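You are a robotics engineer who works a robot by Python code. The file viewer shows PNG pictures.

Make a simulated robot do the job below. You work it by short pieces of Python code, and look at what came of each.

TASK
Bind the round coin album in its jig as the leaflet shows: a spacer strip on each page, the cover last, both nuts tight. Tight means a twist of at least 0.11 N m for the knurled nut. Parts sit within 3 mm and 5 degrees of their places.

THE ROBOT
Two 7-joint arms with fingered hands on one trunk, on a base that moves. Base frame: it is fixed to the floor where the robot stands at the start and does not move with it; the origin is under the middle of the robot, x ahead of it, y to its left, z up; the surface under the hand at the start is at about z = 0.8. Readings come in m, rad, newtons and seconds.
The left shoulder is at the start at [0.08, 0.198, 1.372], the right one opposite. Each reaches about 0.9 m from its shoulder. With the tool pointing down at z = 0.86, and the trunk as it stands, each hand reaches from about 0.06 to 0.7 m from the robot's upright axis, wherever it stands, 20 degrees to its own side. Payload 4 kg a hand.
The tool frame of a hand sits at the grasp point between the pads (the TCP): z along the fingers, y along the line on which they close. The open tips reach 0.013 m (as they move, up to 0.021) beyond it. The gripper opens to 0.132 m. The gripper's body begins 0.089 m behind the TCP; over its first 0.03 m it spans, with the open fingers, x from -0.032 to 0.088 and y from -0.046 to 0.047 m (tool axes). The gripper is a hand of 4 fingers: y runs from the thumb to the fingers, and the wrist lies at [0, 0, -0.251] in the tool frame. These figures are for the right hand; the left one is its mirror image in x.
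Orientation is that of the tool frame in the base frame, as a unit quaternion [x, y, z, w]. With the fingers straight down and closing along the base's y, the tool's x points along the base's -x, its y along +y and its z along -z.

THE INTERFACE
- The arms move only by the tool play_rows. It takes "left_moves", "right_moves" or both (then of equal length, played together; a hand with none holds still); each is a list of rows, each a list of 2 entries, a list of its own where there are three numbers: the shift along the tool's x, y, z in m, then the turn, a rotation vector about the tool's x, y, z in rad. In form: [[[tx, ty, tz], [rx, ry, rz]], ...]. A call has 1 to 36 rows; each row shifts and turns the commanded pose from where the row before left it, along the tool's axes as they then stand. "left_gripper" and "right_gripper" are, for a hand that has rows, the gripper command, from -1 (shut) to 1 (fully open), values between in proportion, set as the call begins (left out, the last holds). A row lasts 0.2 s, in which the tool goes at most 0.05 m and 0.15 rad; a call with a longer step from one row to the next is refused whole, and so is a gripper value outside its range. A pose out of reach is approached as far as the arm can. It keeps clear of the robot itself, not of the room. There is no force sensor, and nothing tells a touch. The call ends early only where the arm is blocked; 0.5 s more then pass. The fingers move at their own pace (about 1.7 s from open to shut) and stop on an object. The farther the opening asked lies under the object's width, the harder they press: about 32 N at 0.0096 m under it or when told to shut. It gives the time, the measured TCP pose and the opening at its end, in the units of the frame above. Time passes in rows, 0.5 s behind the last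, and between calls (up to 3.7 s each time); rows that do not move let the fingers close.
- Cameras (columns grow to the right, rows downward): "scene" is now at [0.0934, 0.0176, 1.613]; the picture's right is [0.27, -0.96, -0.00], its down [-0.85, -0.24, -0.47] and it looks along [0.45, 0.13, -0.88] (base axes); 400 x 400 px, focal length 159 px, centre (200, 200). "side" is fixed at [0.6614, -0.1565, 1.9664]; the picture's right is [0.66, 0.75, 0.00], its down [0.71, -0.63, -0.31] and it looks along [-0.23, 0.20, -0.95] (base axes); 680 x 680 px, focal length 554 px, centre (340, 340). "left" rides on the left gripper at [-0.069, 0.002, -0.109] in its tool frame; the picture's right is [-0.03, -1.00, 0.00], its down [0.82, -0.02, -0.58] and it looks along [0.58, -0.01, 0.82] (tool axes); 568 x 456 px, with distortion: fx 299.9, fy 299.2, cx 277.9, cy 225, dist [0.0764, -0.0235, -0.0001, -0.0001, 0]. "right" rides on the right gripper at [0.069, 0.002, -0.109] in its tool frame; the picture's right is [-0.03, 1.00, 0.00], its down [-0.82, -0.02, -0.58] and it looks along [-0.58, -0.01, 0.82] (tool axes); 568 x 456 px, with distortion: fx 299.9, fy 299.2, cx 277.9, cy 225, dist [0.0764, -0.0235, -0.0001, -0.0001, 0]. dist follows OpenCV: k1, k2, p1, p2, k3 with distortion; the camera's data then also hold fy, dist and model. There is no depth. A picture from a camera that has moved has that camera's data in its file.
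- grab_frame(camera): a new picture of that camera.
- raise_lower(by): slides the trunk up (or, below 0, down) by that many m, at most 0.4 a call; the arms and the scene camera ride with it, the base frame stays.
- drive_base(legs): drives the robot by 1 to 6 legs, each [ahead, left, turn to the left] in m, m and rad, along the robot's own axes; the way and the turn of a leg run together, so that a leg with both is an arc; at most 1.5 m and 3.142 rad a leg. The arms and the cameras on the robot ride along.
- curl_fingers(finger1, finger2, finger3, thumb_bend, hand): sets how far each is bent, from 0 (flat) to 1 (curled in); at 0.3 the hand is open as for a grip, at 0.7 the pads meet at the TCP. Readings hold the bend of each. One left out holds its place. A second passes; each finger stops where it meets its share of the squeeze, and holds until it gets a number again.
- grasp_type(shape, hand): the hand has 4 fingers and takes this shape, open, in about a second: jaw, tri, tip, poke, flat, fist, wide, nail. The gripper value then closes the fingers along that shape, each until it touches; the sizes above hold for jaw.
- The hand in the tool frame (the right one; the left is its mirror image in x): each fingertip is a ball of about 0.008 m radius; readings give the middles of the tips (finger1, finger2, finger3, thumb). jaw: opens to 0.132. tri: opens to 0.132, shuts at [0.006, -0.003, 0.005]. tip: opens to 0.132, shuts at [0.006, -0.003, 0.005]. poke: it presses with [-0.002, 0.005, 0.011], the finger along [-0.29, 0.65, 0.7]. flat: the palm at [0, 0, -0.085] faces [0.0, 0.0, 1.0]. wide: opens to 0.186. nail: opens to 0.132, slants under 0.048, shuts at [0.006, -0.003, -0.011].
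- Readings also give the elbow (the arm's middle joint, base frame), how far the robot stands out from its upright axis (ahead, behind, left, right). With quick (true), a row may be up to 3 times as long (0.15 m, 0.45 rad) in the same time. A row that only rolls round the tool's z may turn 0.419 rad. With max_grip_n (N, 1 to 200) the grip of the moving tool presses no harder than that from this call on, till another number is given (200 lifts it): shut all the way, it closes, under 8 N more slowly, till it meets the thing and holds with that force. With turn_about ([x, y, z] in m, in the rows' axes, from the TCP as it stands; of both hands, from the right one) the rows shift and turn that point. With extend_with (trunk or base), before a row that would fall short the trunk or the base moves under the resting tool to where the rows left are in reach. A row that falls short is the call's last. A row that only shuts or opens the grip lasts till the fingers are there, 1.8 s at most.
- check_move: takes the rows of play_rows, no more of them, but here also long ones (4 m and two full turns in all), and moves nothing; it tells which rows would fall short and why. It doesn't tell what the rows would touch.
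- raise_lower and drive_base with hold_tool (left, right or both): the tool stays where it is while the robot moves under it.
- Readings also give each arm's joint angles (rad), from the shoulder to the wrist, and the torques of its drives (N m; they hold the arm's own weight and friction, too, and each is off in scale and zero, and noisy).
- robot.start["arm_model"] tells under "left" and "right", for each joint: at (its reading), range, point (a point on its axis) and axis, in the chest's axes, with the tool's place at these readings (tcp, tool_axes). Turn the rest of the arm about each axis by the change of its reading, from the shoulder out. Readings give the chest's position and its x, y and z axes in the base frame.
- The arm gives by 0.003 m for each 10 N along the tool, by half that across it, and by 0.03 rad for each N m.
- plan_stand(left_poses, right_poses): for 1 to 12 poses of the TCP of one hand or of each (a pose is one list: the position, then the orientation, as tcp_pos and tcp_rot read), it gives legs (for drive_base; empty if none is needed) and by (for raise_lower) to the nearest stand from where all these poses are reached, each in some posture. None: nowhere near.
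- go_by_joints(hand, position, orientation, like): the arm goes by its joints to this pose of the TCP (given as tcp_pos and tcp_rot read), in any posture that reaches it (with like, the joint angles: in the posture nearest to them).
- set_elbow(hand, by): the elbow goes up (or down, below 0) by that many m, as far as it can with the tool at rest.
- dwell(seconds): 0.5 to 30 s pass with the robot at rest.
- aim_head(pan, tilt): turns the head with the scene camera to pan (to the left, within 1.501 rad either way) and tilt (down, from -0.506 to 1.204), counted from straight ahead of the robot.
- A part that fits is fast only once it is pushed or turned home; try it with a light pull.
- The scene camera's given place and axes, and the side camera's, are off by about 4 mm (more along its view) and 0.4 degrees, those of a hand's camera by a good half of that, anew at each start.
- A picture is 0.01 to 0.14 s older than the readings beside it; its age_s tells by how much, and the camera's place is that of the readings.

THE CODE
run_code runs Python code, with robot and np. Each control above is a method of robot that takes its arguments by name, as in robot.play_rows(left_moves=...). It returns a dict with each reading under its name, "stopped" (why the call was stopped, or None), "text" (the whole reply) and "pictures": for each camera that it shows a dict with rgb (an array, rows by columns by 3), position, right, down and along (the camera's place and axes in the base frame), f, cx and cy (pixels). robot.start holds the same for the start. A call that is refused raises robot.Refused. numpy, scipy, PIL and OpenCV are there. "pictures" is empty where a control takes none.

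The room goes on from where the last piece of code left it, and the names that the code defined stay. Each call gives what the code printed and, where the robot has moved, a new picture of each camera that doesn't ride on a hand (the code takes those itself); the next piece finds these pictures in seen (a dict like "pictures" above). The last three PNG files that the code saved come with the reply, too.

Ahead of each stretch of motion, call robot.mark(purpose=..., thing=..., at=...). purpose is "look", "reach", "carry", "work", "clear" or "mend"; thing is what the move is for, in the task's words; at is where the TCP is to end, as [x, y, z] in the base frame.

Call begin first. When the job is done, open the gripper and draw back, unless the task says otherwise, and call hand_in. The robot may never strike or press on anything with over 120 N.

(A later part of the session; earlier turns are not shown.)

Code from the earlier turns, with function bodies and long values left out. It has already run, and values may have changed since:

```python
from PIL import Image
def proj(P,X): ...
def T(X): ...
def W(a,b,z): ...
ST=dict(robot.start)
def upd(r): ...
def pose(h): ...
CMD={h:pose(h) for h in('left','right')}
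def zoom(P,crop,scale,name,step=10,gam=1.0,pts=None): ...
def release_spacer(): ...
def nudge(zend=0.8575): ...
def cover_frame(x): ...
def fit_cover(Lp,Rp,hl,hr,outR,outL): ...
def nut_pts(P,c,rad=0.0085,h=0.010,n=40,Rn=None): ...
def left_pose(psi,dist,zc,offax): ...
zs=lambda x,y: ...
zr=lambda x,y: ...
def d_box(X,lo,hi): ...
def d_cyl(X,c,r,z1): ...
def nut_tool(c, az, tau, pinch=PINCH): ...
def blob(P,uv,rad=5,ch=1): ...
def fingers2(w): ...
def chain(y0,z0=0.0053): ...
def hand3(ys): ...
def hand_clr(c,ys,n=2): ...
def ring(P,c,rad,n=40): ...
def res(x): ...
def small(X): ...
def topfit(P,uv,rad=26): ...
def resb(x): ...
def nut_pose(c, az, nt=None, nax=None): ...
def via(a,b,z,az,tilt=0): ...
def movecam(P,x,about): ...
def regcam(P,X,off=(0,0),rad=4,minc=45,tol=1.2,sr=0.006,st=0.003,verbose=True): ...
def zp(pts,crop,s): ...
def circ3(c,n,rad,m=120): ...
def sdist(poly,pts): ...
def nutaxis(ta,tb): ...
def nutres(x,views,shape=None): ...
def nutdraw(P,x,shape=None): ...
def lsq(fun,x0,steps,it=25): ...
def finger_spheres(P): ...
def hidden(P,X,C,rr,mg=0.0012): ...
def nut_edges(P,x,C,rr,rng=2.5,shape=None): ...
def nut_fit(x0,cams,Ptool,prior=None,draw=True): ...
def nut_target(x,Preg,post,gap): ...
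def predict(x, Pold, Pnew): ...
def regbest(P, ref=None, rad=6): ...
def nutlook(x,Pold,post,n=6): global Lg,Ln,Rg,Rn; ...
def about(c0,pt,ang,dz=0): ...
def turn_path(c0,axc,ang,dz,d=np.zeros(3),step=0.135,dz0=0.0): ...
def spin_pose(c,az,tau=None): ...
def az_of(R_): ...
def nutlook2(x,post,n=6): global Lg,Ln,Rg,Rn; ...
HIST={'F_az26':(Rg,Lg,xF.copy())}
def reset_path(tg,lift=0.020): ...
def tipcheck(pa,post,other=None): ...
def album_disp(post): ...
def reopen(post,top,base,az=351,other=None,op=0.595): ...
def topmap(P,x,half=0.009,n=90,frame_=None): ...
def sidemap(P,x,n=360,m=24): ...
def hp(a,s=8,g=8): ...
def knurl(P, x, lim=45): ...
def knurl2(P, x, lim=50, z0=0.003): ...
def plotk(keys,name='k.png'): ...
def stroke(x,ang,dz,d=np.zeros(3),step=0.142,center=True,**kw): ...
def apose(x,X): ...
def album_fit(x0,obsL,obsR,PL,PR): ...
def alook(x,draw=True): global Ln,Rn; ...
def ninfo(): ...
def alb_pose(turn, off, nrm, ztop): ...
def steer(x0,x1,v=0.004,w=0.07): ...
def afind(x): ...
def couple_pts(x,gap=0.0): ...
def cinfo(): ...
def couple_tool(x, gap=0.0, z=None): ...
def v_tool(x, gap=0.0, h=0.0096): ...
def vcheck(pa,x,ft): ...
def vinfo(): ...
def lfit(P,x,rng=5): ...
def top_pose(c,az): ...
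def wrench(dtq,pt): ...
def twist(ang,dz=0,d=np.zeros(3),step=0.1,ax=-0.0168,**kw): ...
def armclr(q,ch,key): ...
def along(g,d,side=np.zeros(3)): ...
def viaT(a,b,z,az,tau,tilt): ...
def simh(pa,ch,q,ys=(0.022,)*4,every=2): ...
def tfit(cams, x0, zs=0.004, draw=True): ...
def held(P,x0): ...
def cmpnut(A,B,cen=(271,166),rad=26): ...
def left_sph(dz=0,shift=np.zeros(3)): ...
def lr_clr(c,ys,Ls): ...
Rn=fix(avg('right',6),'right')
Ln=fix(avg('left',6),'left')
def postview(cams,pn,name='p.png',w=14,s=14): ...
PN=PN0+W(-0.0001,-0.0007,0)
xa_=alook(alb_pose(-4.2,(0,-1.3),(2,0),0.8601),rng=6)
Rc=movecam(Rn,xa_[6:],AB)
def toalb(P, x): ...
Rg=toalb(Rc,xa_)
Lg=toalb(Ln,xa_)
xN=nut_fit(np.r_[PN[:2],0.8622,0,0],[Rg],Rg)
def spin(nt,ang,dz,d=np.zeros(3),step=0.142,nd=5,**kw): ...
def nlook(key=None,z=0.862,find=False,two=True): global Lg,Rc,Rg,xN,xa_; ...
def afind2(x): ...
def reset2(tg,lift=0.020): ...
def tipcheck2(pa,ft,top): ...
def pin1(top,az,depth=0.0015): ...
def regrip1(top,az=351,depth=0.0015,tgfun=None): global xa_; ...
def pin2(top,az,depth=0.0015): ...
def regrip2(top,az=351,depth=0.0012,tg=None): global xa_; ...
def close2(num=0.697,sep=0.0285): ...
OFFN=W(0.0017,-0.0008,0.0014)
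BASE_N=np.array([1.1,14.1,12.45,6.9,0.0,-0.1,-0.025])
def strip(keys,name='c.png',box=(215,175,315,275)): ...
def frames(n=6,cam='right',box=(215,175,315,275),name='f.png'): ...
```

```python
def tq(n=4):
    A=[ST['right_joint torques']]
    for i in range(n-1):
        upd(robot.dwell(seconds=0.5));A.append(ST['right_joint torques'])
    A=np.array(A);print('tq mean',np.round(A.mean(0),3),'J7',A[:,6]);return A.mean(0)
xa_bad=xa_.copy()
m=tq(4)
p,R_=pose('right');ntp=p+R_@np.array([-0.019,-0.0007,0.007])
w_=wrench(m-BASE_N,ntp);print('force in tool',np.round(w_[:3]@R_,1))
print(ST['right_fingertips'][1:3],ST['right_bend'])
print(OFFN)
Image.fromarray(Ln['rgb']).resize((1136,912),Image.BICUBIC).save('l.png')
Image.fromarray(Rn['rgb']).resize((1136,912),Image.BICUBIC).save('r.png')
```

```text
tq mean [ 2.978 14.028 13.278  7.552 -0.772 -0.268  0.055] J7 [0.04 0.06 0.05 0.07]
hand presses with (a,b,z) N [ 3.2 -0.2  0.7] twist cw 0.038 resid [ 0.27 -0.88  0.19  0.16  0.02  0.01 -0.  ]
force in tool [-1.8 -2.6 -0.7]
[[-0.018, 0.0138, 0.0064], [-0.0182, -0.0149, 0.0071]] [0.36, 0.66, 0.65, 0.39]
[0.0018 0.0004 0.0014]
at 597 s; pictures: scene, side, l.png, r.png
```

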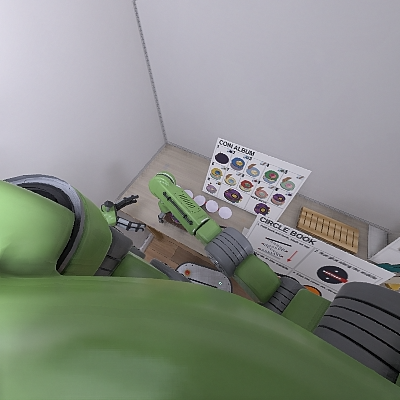

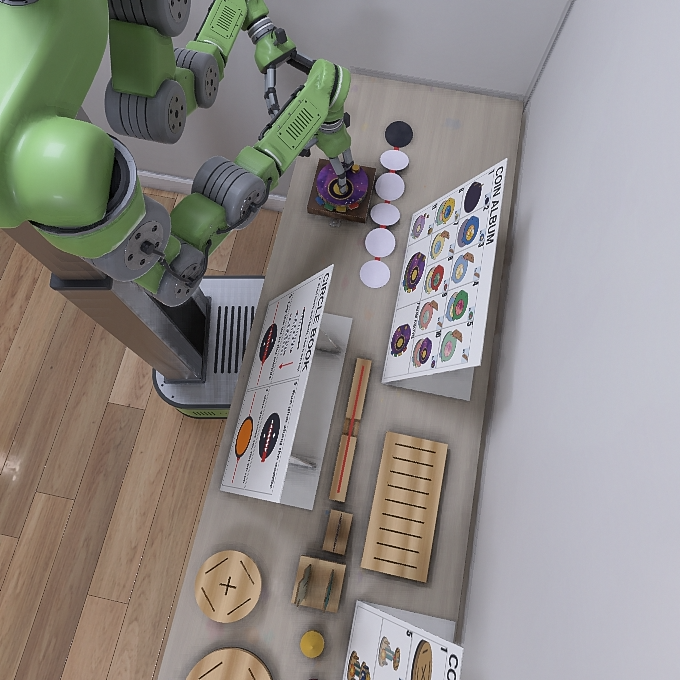

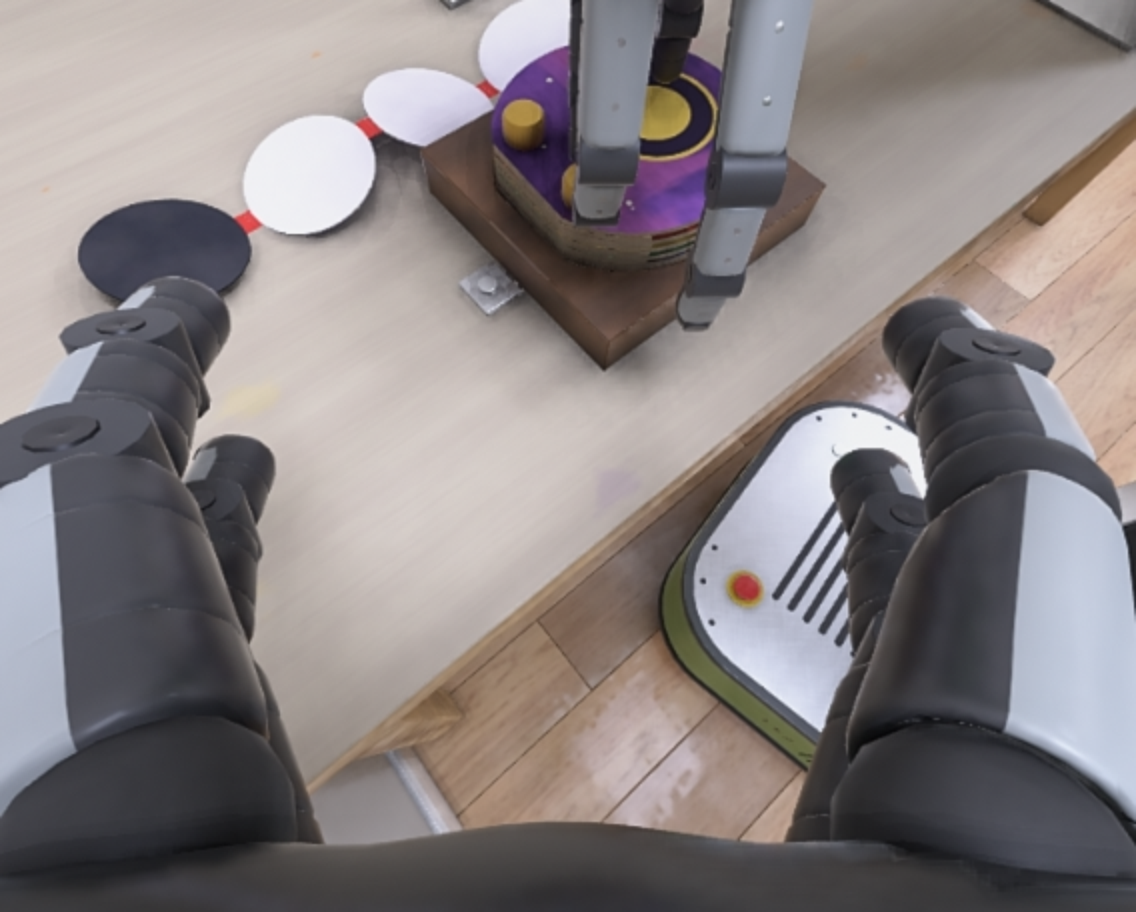

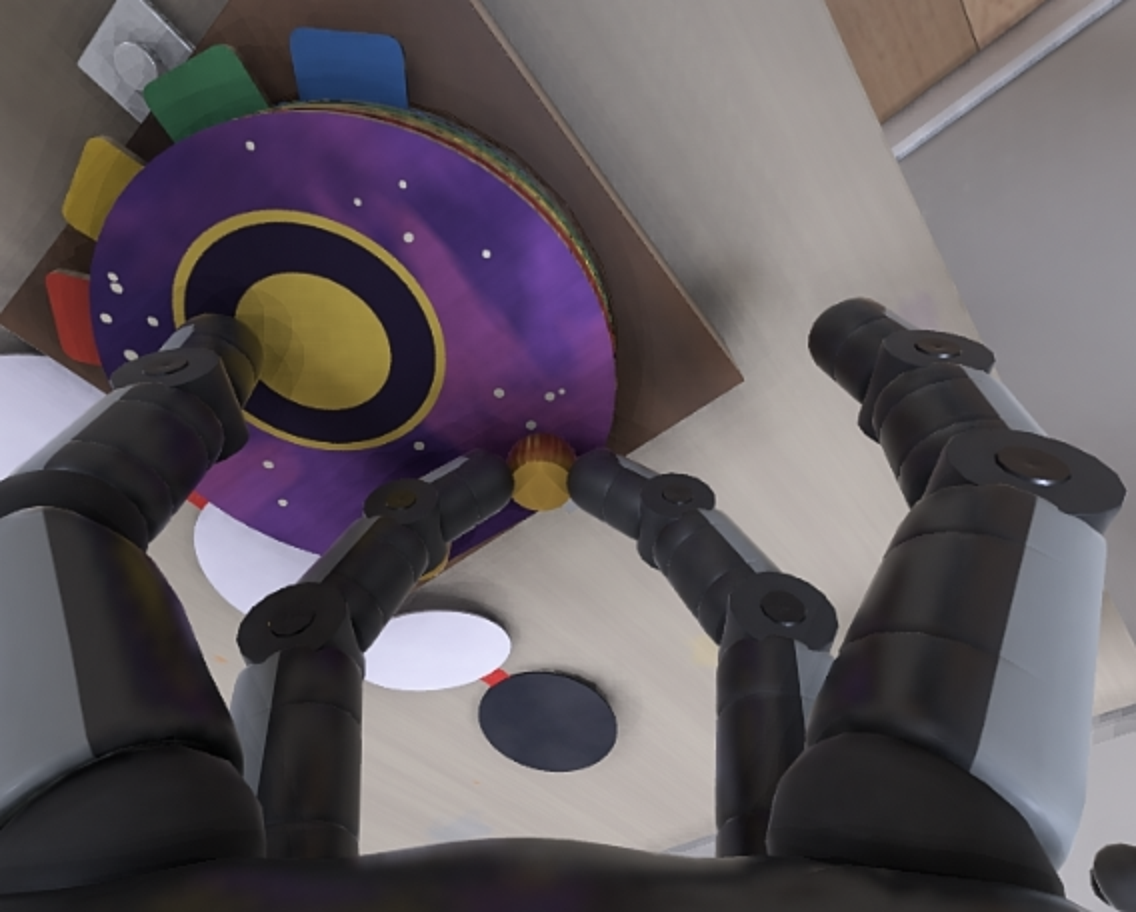

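```python
ks=[k for k in HIST if k.startswith('N_') and k[-1] in 'gab']+['N_t9']
for k in ks:
    P,L_,x=HIST[k];print(k,np.round(1000*(x[:3]-P['toolp'])@P['toolR'],1),'az %.1f'%az_of(P['toolR']),'top %.4f'%x[2],'tool z %.4f'%P['toolp'][2])
strip(ks)
print([k for k in HIST if not k.startswith('N_')])
```

```text
N_1a [15.3  4.6 -0.8] az 194.9 top 0.8624 tool z 0.8662
N_1b [15.8  1.4  6.2] az 35.2 top 0.8614 tool z 0.8718
N_2g [18.3  0.9  2.8] az 350.9 top 0.8618 tool z 0.8665
N_2a [11.5  1.5  3.6] az 190.7 top 0.8614 tool z 0.8664
N_3g [-17.    0.1   3.7] az 352.4 top 0.8616 tool z 0.8673
N_3a [-19.5   1.5   3.1] az 189.6 top 0.8613 tool z 0.8664
N_3b [-17.9   0.6   4.2] az 24.7 top 0.8595 tool z 0.8658
N_4g [-17.8  -1.    3.2] az 354.4 top 0.8611 tool z 0.8664
N_4a [-17.3   0.1   2.9] az 188.8 top 0.8607 tool z 0.8653
N_4b [-19.    0.8   4.2] az 19.3 top 0.8585 tool z 0.8647
N_t9 [-19.8  -0.9   6.6] az 235.7 top 0.8593 tool z 0.8656
['F_az26', 'F_start2', 'F_grip2', 'F_end2', 'F_start3', 'F_grip3', 'F_mid3', 'F_end3', 'F_start4', 'F_grip4', 'F_start4b', 'F_grip4b', 'F_4a', 'F_4b', 'F_4c', 'F_start5', 'F_grip5', 'F_5a', 'F_5b', 'F_t0', 'F_t1', 'F_t2', 'F_t3', 'F_t4', 'F_t5', 'F_t6']
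at 597 s; pictures: c.png
```

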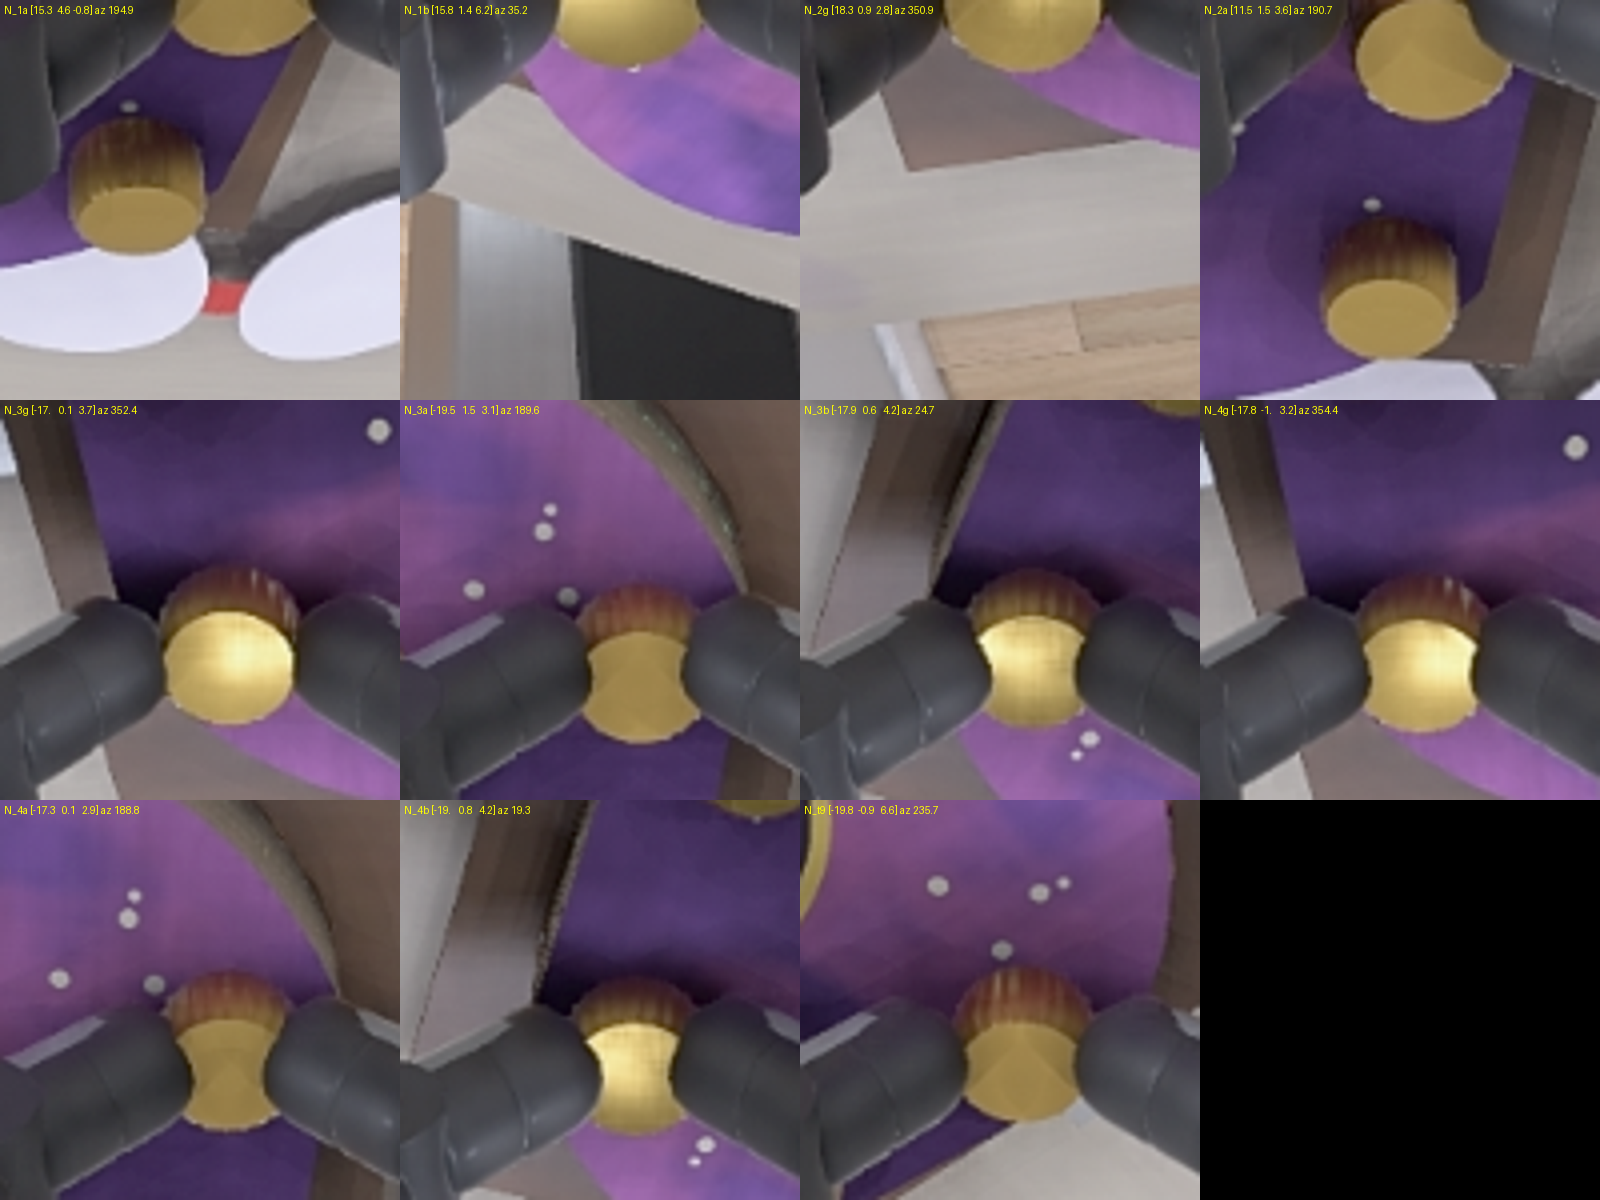

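```python
XA_OK=xa_.copy()
def rlook(key,z=0.8602):
    # right camera alone, album pose kept from the last good fit
    global xa_,Rg,Lg,Rc,xN
    nlook(key,z=z,two=False)
d=CMD['right'][1]@np.array([-0.0008,-0.0004,0.0005])
r=spin(np.array([-0.0182,0,0.007]),22.5,0,d,step=0.1)
print(ST['right_fingertips'][1:3],ST['right_bend'],ST['right_joint torques'])
m=tq(3)
p,R_=pose('right');ntp=p+R_@np.array([-0.0185,-0.0005,0.007])
w_=wrench(m-BASE_N,ntp);print('force in tool',np.round(w_[:3]@R_,1))
```

```text
left tab [0.1671 0.3509 0.9267] err mm [0.6 0.  1.1] mrad [-1. -4. -2.] w 0.1323 q [ 1.34 -0.71  1.54  0.64  2.68  2.88  1.33] clr (0.041, 'wallL', 31)
right tab [0.2539 0.2407 0.8663] err mm [1.2 0.6 0.1] mrad [-3. -7.  6.] w 0.1144 q [-1.01  0.18  1.09  0.27  0.59 -1.86 -0.28] clr (0.11, 'table', 4)
t 597.9 chest [-0.0418 -0.0569  1.3418]
[[-0.0183, 0.0143, 0.0061], [-0.0182, -0.0149, 0.0071]] [0.36, 0.66, 0.65, 0.39] [3.57, 13.09, 12.73, 6.58, -0.98, -0.52, 0.08]
tq mean [ 3.463 13.077 12.523  6.893 -0.983 -0.58   0.047] J7 [0.08 0.03 0.03]
hand presses with (a,b,z) N [ 3.6 -1.5 -0.2] twist cw 0.019 resid [ 0.29 -0.82  0.24  0.12  0.02  0.01 -0.  ]
force in tool [-2.4 -3.1  0.2]
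at 599 s; pictures: scene, side
```

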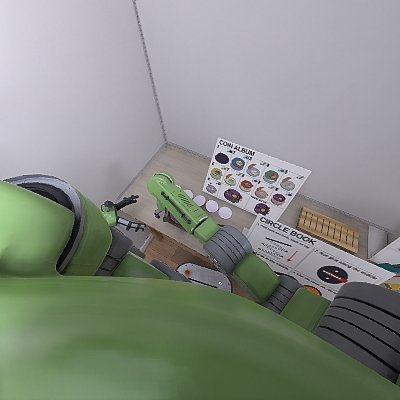

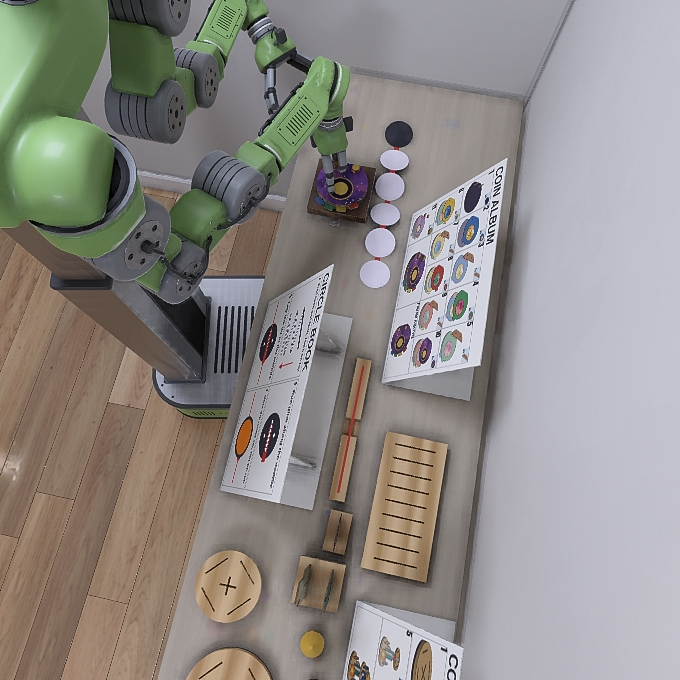

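```python
nlook('N_t10',z=0.8602,two=False)
plotk(['N_t8','N_t9','N_t10']);strip(['N_t9','N_t10'],box=(240,205,300,265))
```

```text
dots 5 11 worst 0.77 | turn -4.28 deg normal mrad [2.4 3. ] centre - nominal mm [ 0.41 -0.52 -0.11] | centre in tool [-0.0146 -0.046   0.0169] tq [3.38, 13.1, 12.16, 7.08, -0.98, -0.61, 0.03] w 0.1144
top [0.2651 0.2497 0.8604] tilt [-0.1 -0.5] n [(27, 18)] rms 0.15 in tool [-0.0177 -0.0005  0.0058] [-0.008  0.003 -1.   ]
az 209.0 post moved [ 3.4  1.1 -0.2] real-CMD [ 0.   2.5 -0.4] tips [[18.4, 64.1, 5.5], [-18.3, 14.3, 6.1], [-18.2, -14.9, 7.1], [18.6, -65.0, 5.0]]
at 599 s; pictures: z.png, k.png, c.png
```

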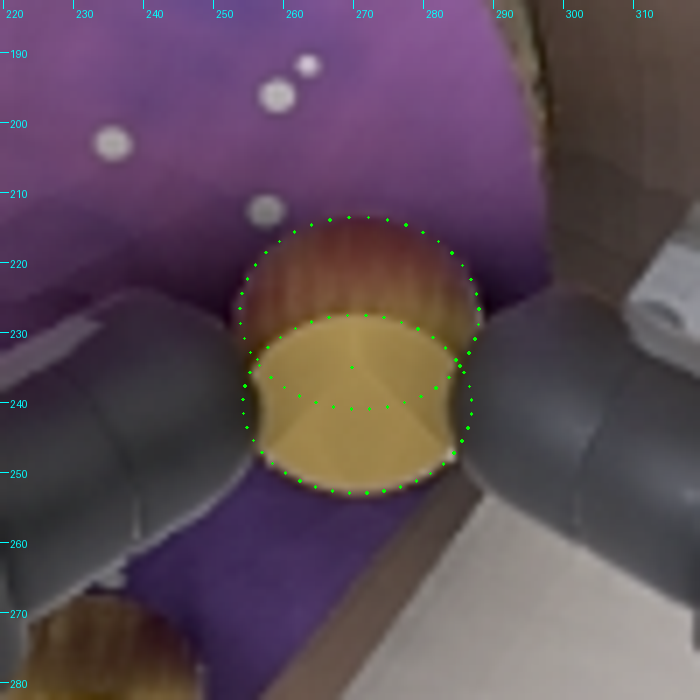

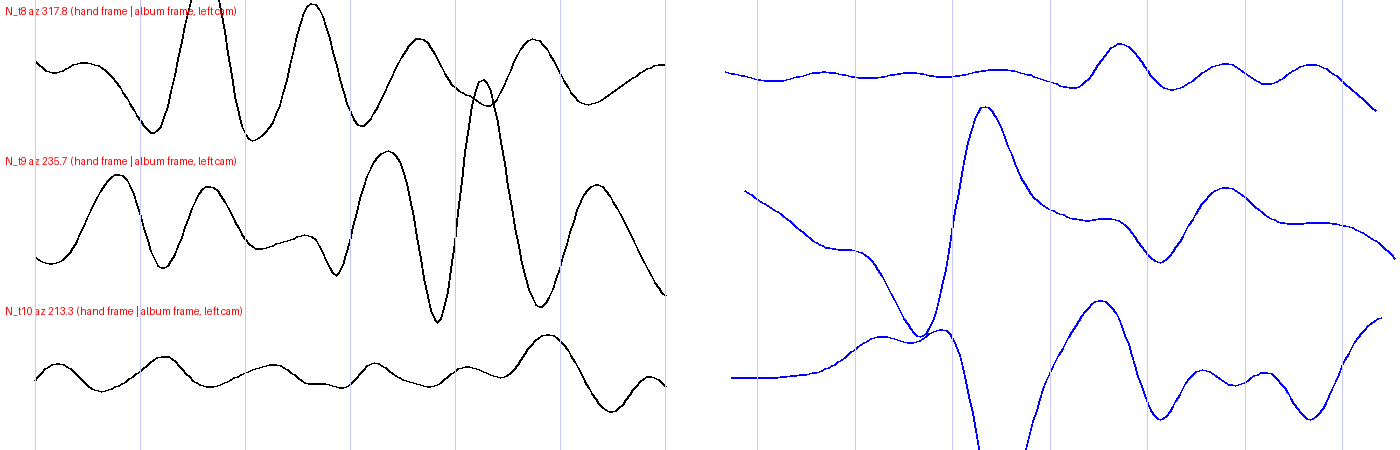

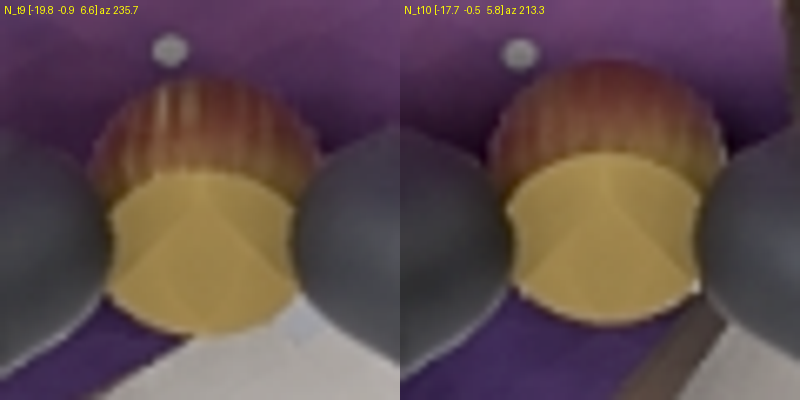

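```python
c0=CMD['right'];print('cmd axis - PN',np.round(1000*T(c0[0]+c0[1]@np.array([-0.0182,0,0.007])-PN),1))
r=spin(np.array([-0.0180,0,0.007]),7.5,0,W(-0.0012,0.0003,0),step=0.1)
print(ST['right_fingertips'][1:3],ST['right_bend'],ST['right_joint torques'])
m=tq(2)
p,R_=pose('right');ntp=p+R_@np.array([-0.018,-0.0005,0.007])
w_=wrench(m-BASE_N,ntp);print('force in tool',np.round(w_[:3]@R_,1))
nlook('N_t11',z=0.8602,two=False)
plotk(['N_t9','N_t10','N_t11']);strip(['N_t10','N_t11'],box=(240,205,300,265))
```

```text
cmd axis - PN [ 3.4 -0.3  3.2]
left tab [0.1663 0.3503 0.9273] err mm [-0.1 -0.7  1.7] mrad [-1. -4. -2.] w 0.1323 q [ 1.34 -0.71  1.54  0.64  2.68  2.88  1.33] clr (0.041, 'wallL', 31)
right tab [0.2514 0.2432 0.8657] err mm [ 0.9  0.7 -0.5] mrad [ -3. -11.   8.] w 0.1144 q [-1.01  0.19  1.1   0.25  0.58 -1.84 -0.14] clr (0.11, 'table', 4)
t 599.9 chest [-0.0413 -0.0569  1.3418]
[[-0.0183, 0.0143, 0.0061], [-0.0182, -0.0149, 0.0071]] [0.36, 0.66, 0.65, 0.39] [2.82, 13.23, 11.77, 6.12, -0.51, -0.76, 0.07]
tq mean [ 2.755 13.22  12.025  6.255 -0.535 -0.75   0.075] J7 [0.07 0.08]
hand presses with (a,b,z) N [ 1.3 -2.9  0.4] twist cw 0.046 resid [ 0.44  0.03  0.12 -0.06  0.03  0.   -0.  ]
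force in tool [-0.1 -3.2 -0.4]
dots 5 11 worst 0.32 | turn -4.08 deg normal mrad [2.6 2.7] centre - nominal mm [ 0.09 -0.39 -0.04] | centre in tool [-0.0212 -0.0459  0.0174] tq [2.69, 13.21, 12.28, 6.39, -0.56, -0.74, 0.08] w 0.1144
top [0.2652 0.2497 0.8602] tilt [ 0.  -0.1] n [(27, 17)] rms 0.16 in tool [-0.0184 -0.0005  0.0063] [-0.013  0.003 -1.   ]
az 201.6 post moved [ 2.9  1.1 -0.1] real-CMD [ 0.3  2.  -0. ] tips [[18.4, 64.1, 5.5], [-18.3, 14.3, 6.1], [-18.2, -14.9, 7.1], [18.6, -65.0, 5.0]]
at 600 s; pictures: scene, side, z.png, k.png, c.png
```

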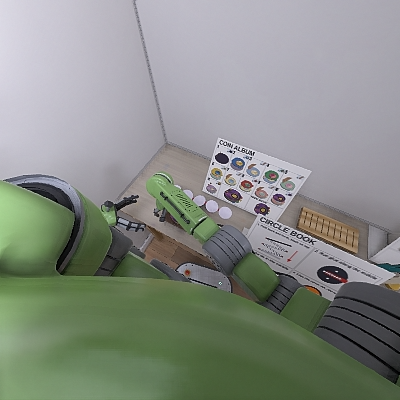

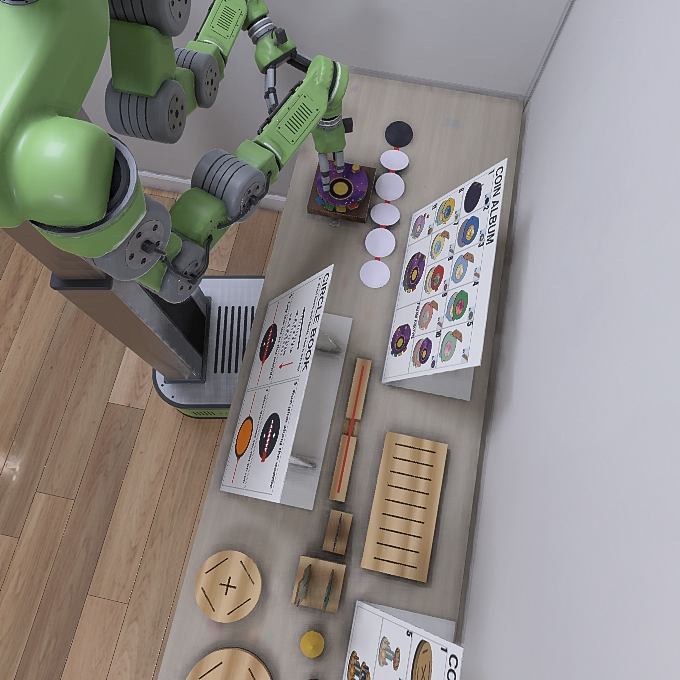

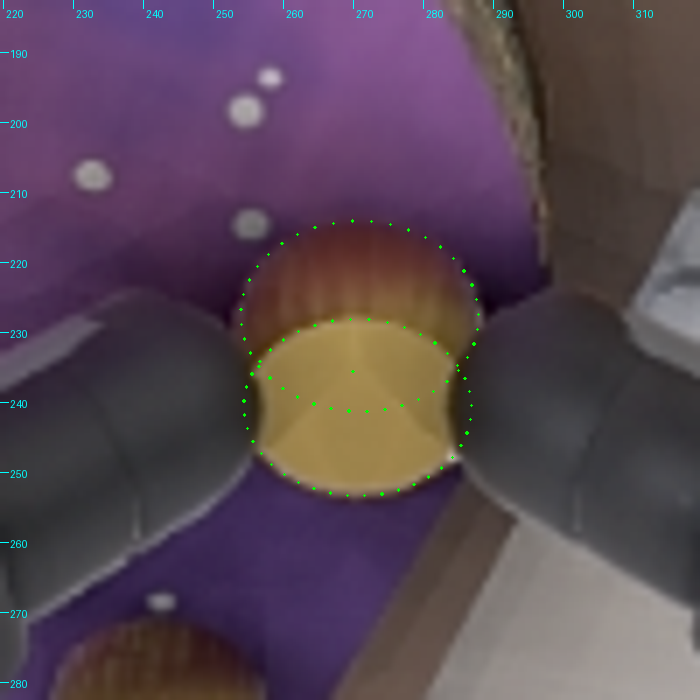

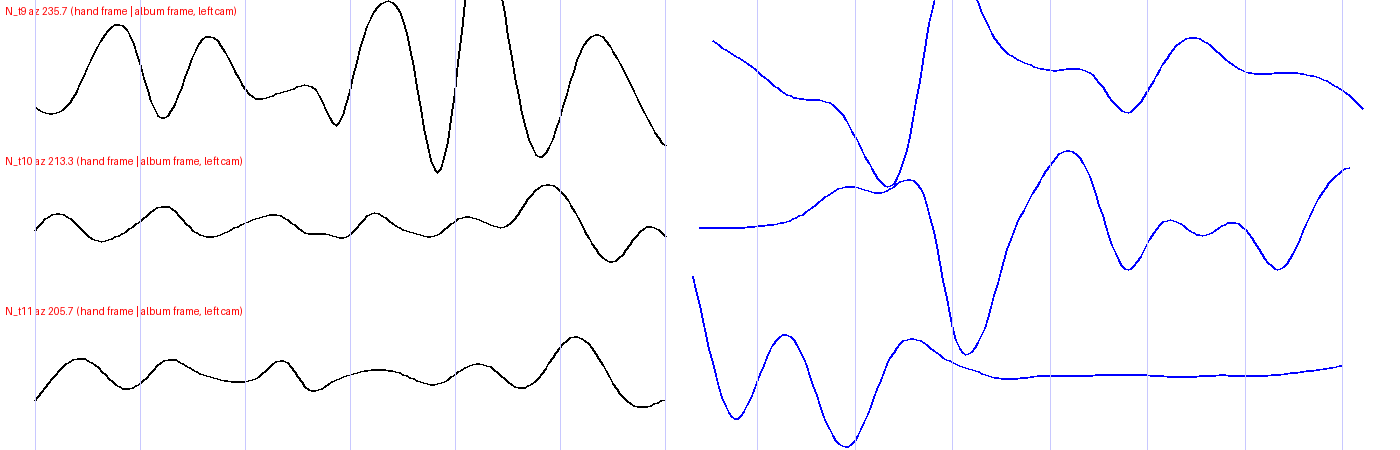

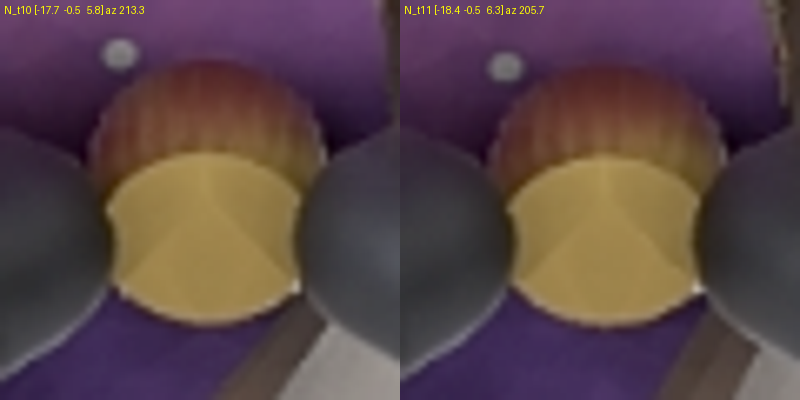

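```python
def step(ang,key,d=np.zeros(3),n=3,keys=None,ax=-0.0180,dz=0,zt=0.007,two=False):
    r=spin(np.array([ax,0,zt]),ang,dz,d,step=0.142)
    print(ST['right_fingertips'][1:3],ST['right_bend'])
    m=tq(n)
    p,R_=pose('right');ntp=p+R_@np.array([-0.018,-0.0005,zt])
    w_=wrench(m-BASE_N,ntp);print('force in tool',np.round(w_[:3]@R_,1))
    nlook(key,z=0.8602,two=two)
    ks=[k for k in HIST if k.startswith('N_t')][-3:] if keys is None else keys
    plotk(ks);strip(ks,box=(240,205,300,265))
step(22.5,'N_t12',W(-0.0003,0.0009,0))
```

```text
left tab [0.1663 0.3504 0.9272] err mm [-0.1 -0.5  1.6] mrad [ 1. -5. -3.] w 0.1323 q [ 1.34 -0.71  1.54  0.64  2.68  2.88  1.33] clr (0.041, 'wallL', 31)
right tab [0.2507 0.25   0.8647] err mm [ 1.8 -0.3 -1.5] mrad [-3. -5.  2.] w 0.1144 q [-1.02  0.25  1.09  0.17  0.56 -1.81  0.23] clr (0.111, 'table', 4)
t 601.7 chest [-0.0418 -0.0573  1.3425]
[[-0.0178, 0.0131, 0.0061], [-0.0182, -0.0149, 0.0071]] [0.36, 0.66, 0.65, 0.39]
tq mean [ 1.977 13.3   12.017  6.51  -0.357 -0.41   0.077] J7 [0.05 0.11 0.07]
hand presses with (a,b,z) N [ 1.  -1.4 -0.3] twist cw 0.078 resid [ 0.03 -0.15  0.04  0.02  0.    0.   -0.  ]
force in tool [-1.  -1.4  0.3]
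dots 9 11 worst 0.96 | turn -4.11 deg normal mrad [2.8 3.1] centre - nominal mm [ 0.12 -0.38 -0.13] | centre in tool [-0.0376 -0.0417  0.0169] tq [1.97, 13.16, 11.87, 6.17, -0.29, -0.41, 0.07] w 0.1144
top [0.2657 0.2496 0.8596] tilt [-0.3 -0.5] n [(25, 19)] rms 0.12 in tool [-0.0183 -0.0009  0.0061] [-0.002 -0.002 -1.   ]
az 179.5 post moved [ 3.   1.1 -0.2] real-CMD [ 1.5  1.5 -0.7] tips [[18.4, 64.1, 5.5], [-17.8, 13.1, 6.1], [-18.2, -14.9, 7.1], [18.6, -65.0, 5.0]]
at 603 s; pictures: scene, side, z.png, k.png, c.png
```

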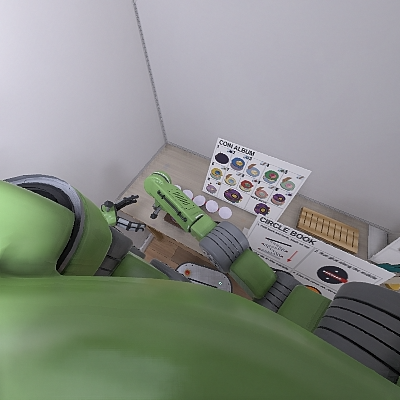

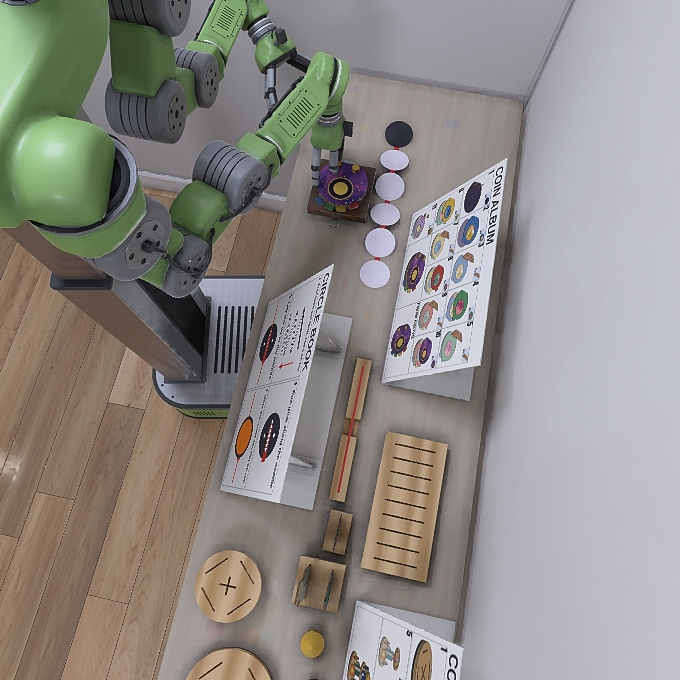

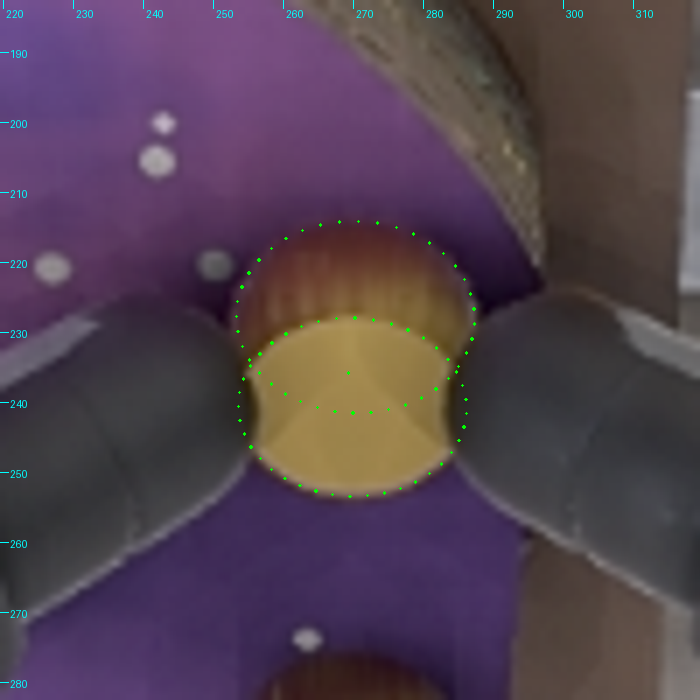

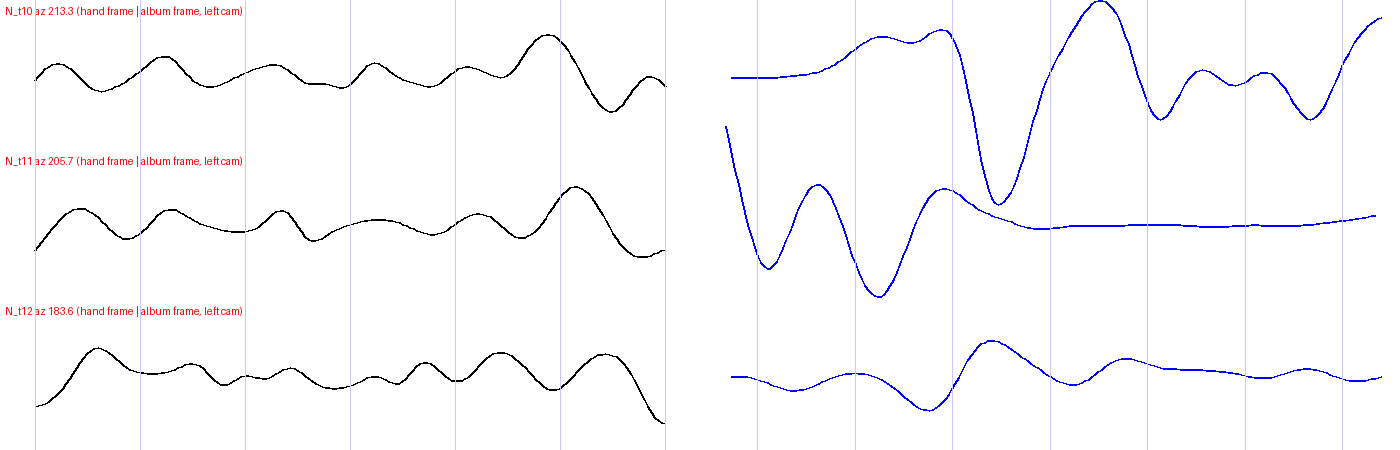

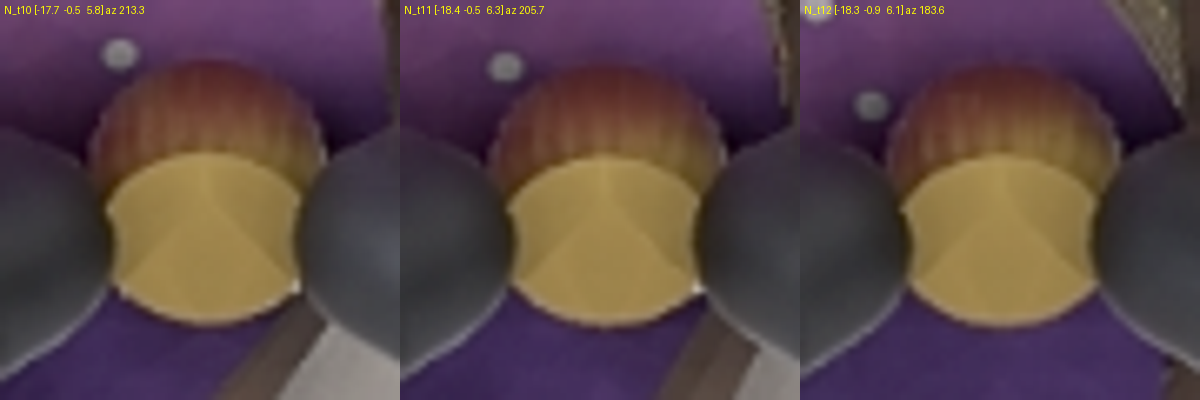

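```python
nlook('N_t12',z=0.8602,two=True)
u0,v0=proj(Lg,xN[:3]).astype(int);zoom(Lg,(u0-30,v0-25,u0+30,v0+35),14,'l.png',step=10,gam=0.75)
```

```text
dots 9 11 worst 0.51 | turn -4.11 deg normal mrad [2.9 2.9] centre - nominal mm [ 0.1  -0.36 -0.11] | centre in tool [-0.0376 -0.0417  0.0169] tq [1.97, 13.16, 11.87, 6.17, -0.29, -0.41, 0.07] w 0.1144
top [0.2654 0.2496 0.86  ] tilt [-0.3 -0.8] n [(25, 19), (14, 12)] rms 0.17 in tool [-0.018  -0.0009  0.0058] [-0.002 -0.008 -1.   ]
az 179.5 post moved [ 3.   1.2 -0.2] real-CMD [ 1.4  1.5 -0.7] tips [[18.4, 64.1, 5.5], [-17.8, 13.1, 6.1], [-18.2, -14.9, 7.1], [18.6, -65.0, 5.0]]
at 603 s; pictures: t.png, z.png, l.png
```

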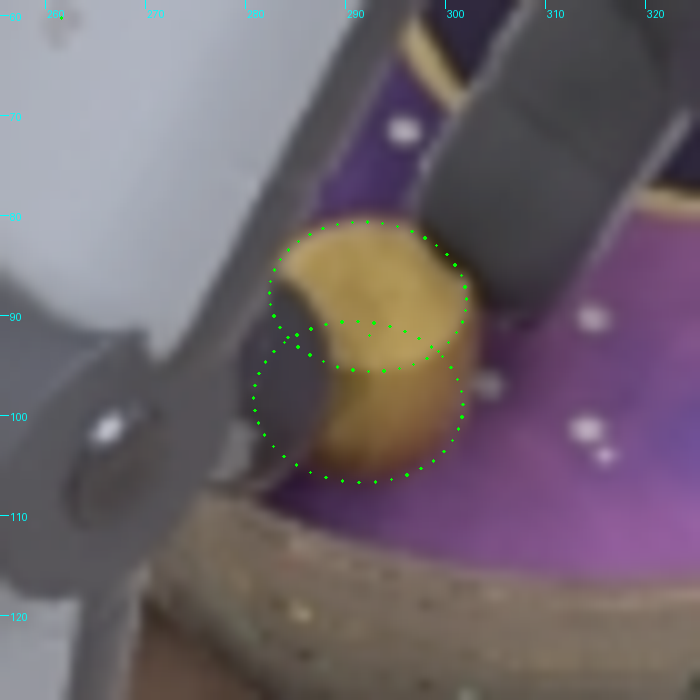

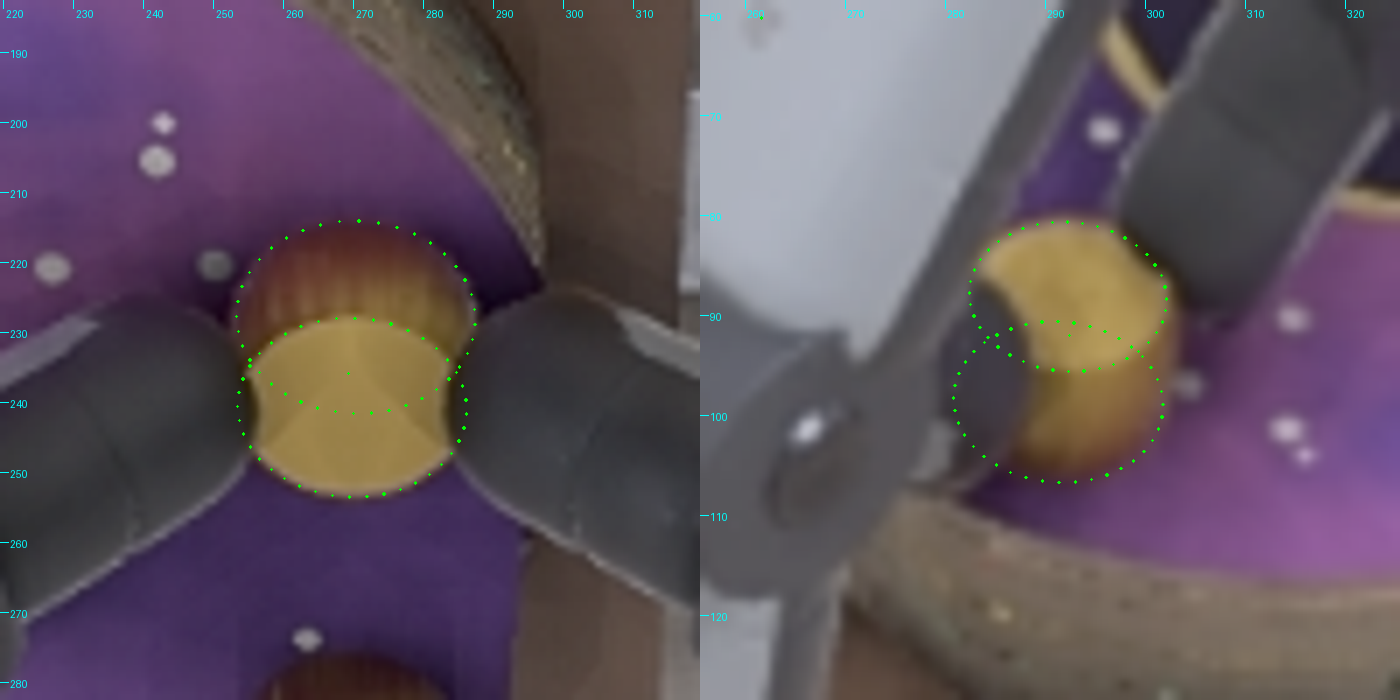

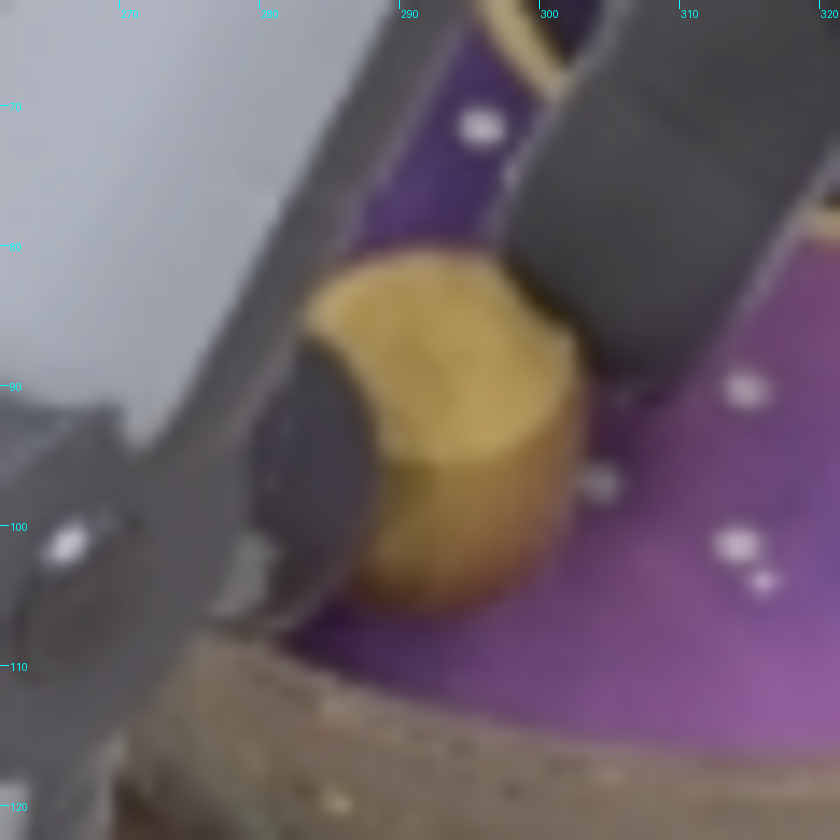

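```python
robot.mark(purpose='work',thing='second knurled nut',at=[float(v) for v in CMD['right'][0]])
r=upd(robot.curl_fingers(finger2=0.706,finger3=0.706,hand='right'));print(ST['right_fingertips'][1:3],ST['right_bend'],ST['right_joint torques'])
nlook('N_t13',z=0.8600,two=True)
nt=(xN[:3]-Rg['toolp'])@Rg['toolR']
if abs(nt[0]+0.018)<0.0015 and nt[2]<0.0075:
    step(11,'N_t14',W(-0.0002,0.0004,0),dz=-0.0005,two=True,n=4)
```

```text
[[-0.0172, 0.0144, 0.008], [-0.0184, -0.015, 0.0083]] [0.36, 0.65, 0.65, 0.39] [2.1, 12.75, 11.71, 6.36, 0.0, -0.23, 0.02]
dots 9 10 worst 0.44 | turn -3.95 deg normal mrad [1.6 1.9] centre - nominal mm [-0.05 -0.01  0.07] | centre in tool [-0.0375 -0.0414  0.0178] tq [2.1, 12.75, 11.71, 6.36, 0.0, -0.23, 0.02] w 0.1144
top [0.2651 0.2497 0.8603] tilt [-0.  -0.5] n [(28, 18), (15, 10)] rms 0.18 in tool [-0.0176 -0.0005  0.0063] [-0.008 -0.003 -1.   ]
az 179.5 post moved [2.7 1.5 0. ] real-CMD [1.3 1.6 0.3] tips [[18.4, 64.1, 5.5], [-17.2, 14.4, 8.0], [-18.4, -15.0, 8.3], [18.6, -65.0, 5.0]]
left tab [0.1665 0.3498 0.9275] err mm [ 0.  -1.1  1.9] mrad [-1. -3. -2.] w 0.1323 q [ 1.34 -0.71  1.53  0.64  2.68  2.88  1.33] clr (0.042, 'wallL', 31)
right tab [0.252  0.2527 0.8646] err mm [ 3.  -1.4 -1.1] mrad [-0. -8.  5.] w 0.1144 q [-1.02  0.28  1.07  0.13  0.55 -1.78  0.42] clr (0.108, 'table', 4)
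t 604.6 chest [-0.0429 -0.0585  1.3417]
[[-0.0172, 0.0144, 0.008], [-0.0184, -0.015, 0.0083]] [0.36, 0.65, 0.65, 0.39]
tq mean [ 0.665 13.642 11.63   6.398  0.262  0.228 -0.02 ] J7 [ 0.03 -0.03 -0.03 -0.05]
hand presses with (a,b,z) N [-0.4  1.3 -2.5] twist cw 0.027 resid [-0.01  0.31  0.01 -0.1  -0.    0.   -0.  ]
force in tool [0.7 1.2 2.5]
dots 11 11 worst 0.68 | turn -3.87 deg normal mrad [4.3 3.7] centre - nominal mm [-0.16 -0.04 -0.04] | centre in tool [-0.0446 -0.0369  0.0155] tq [0.62, 13.8, 11.9, 6.39, 0.28, 0.15, -0.05] w 0.1144
top [0.2651 0.2496 0.8602] tilt [-0.3 -0.6] n [(24, 19), (25, 9)] rms 0.21 in tool [-0.017  -0.0009  0.0041] [-0.006 -0.003 -1.   ]
az 168.1 post moved [ 2.6  1.4 -0.1] real-CMD [ 2.2  1.3 -1.6] tips [[18.4, 64.1, 5.5], [-18.3, 13.1, 8.2], [-18.4, -15.0, 8.3], [18.6, -65.0, 5.0]]
at 606 s; pictures: scene, side, z.png, k.png, c.png
```

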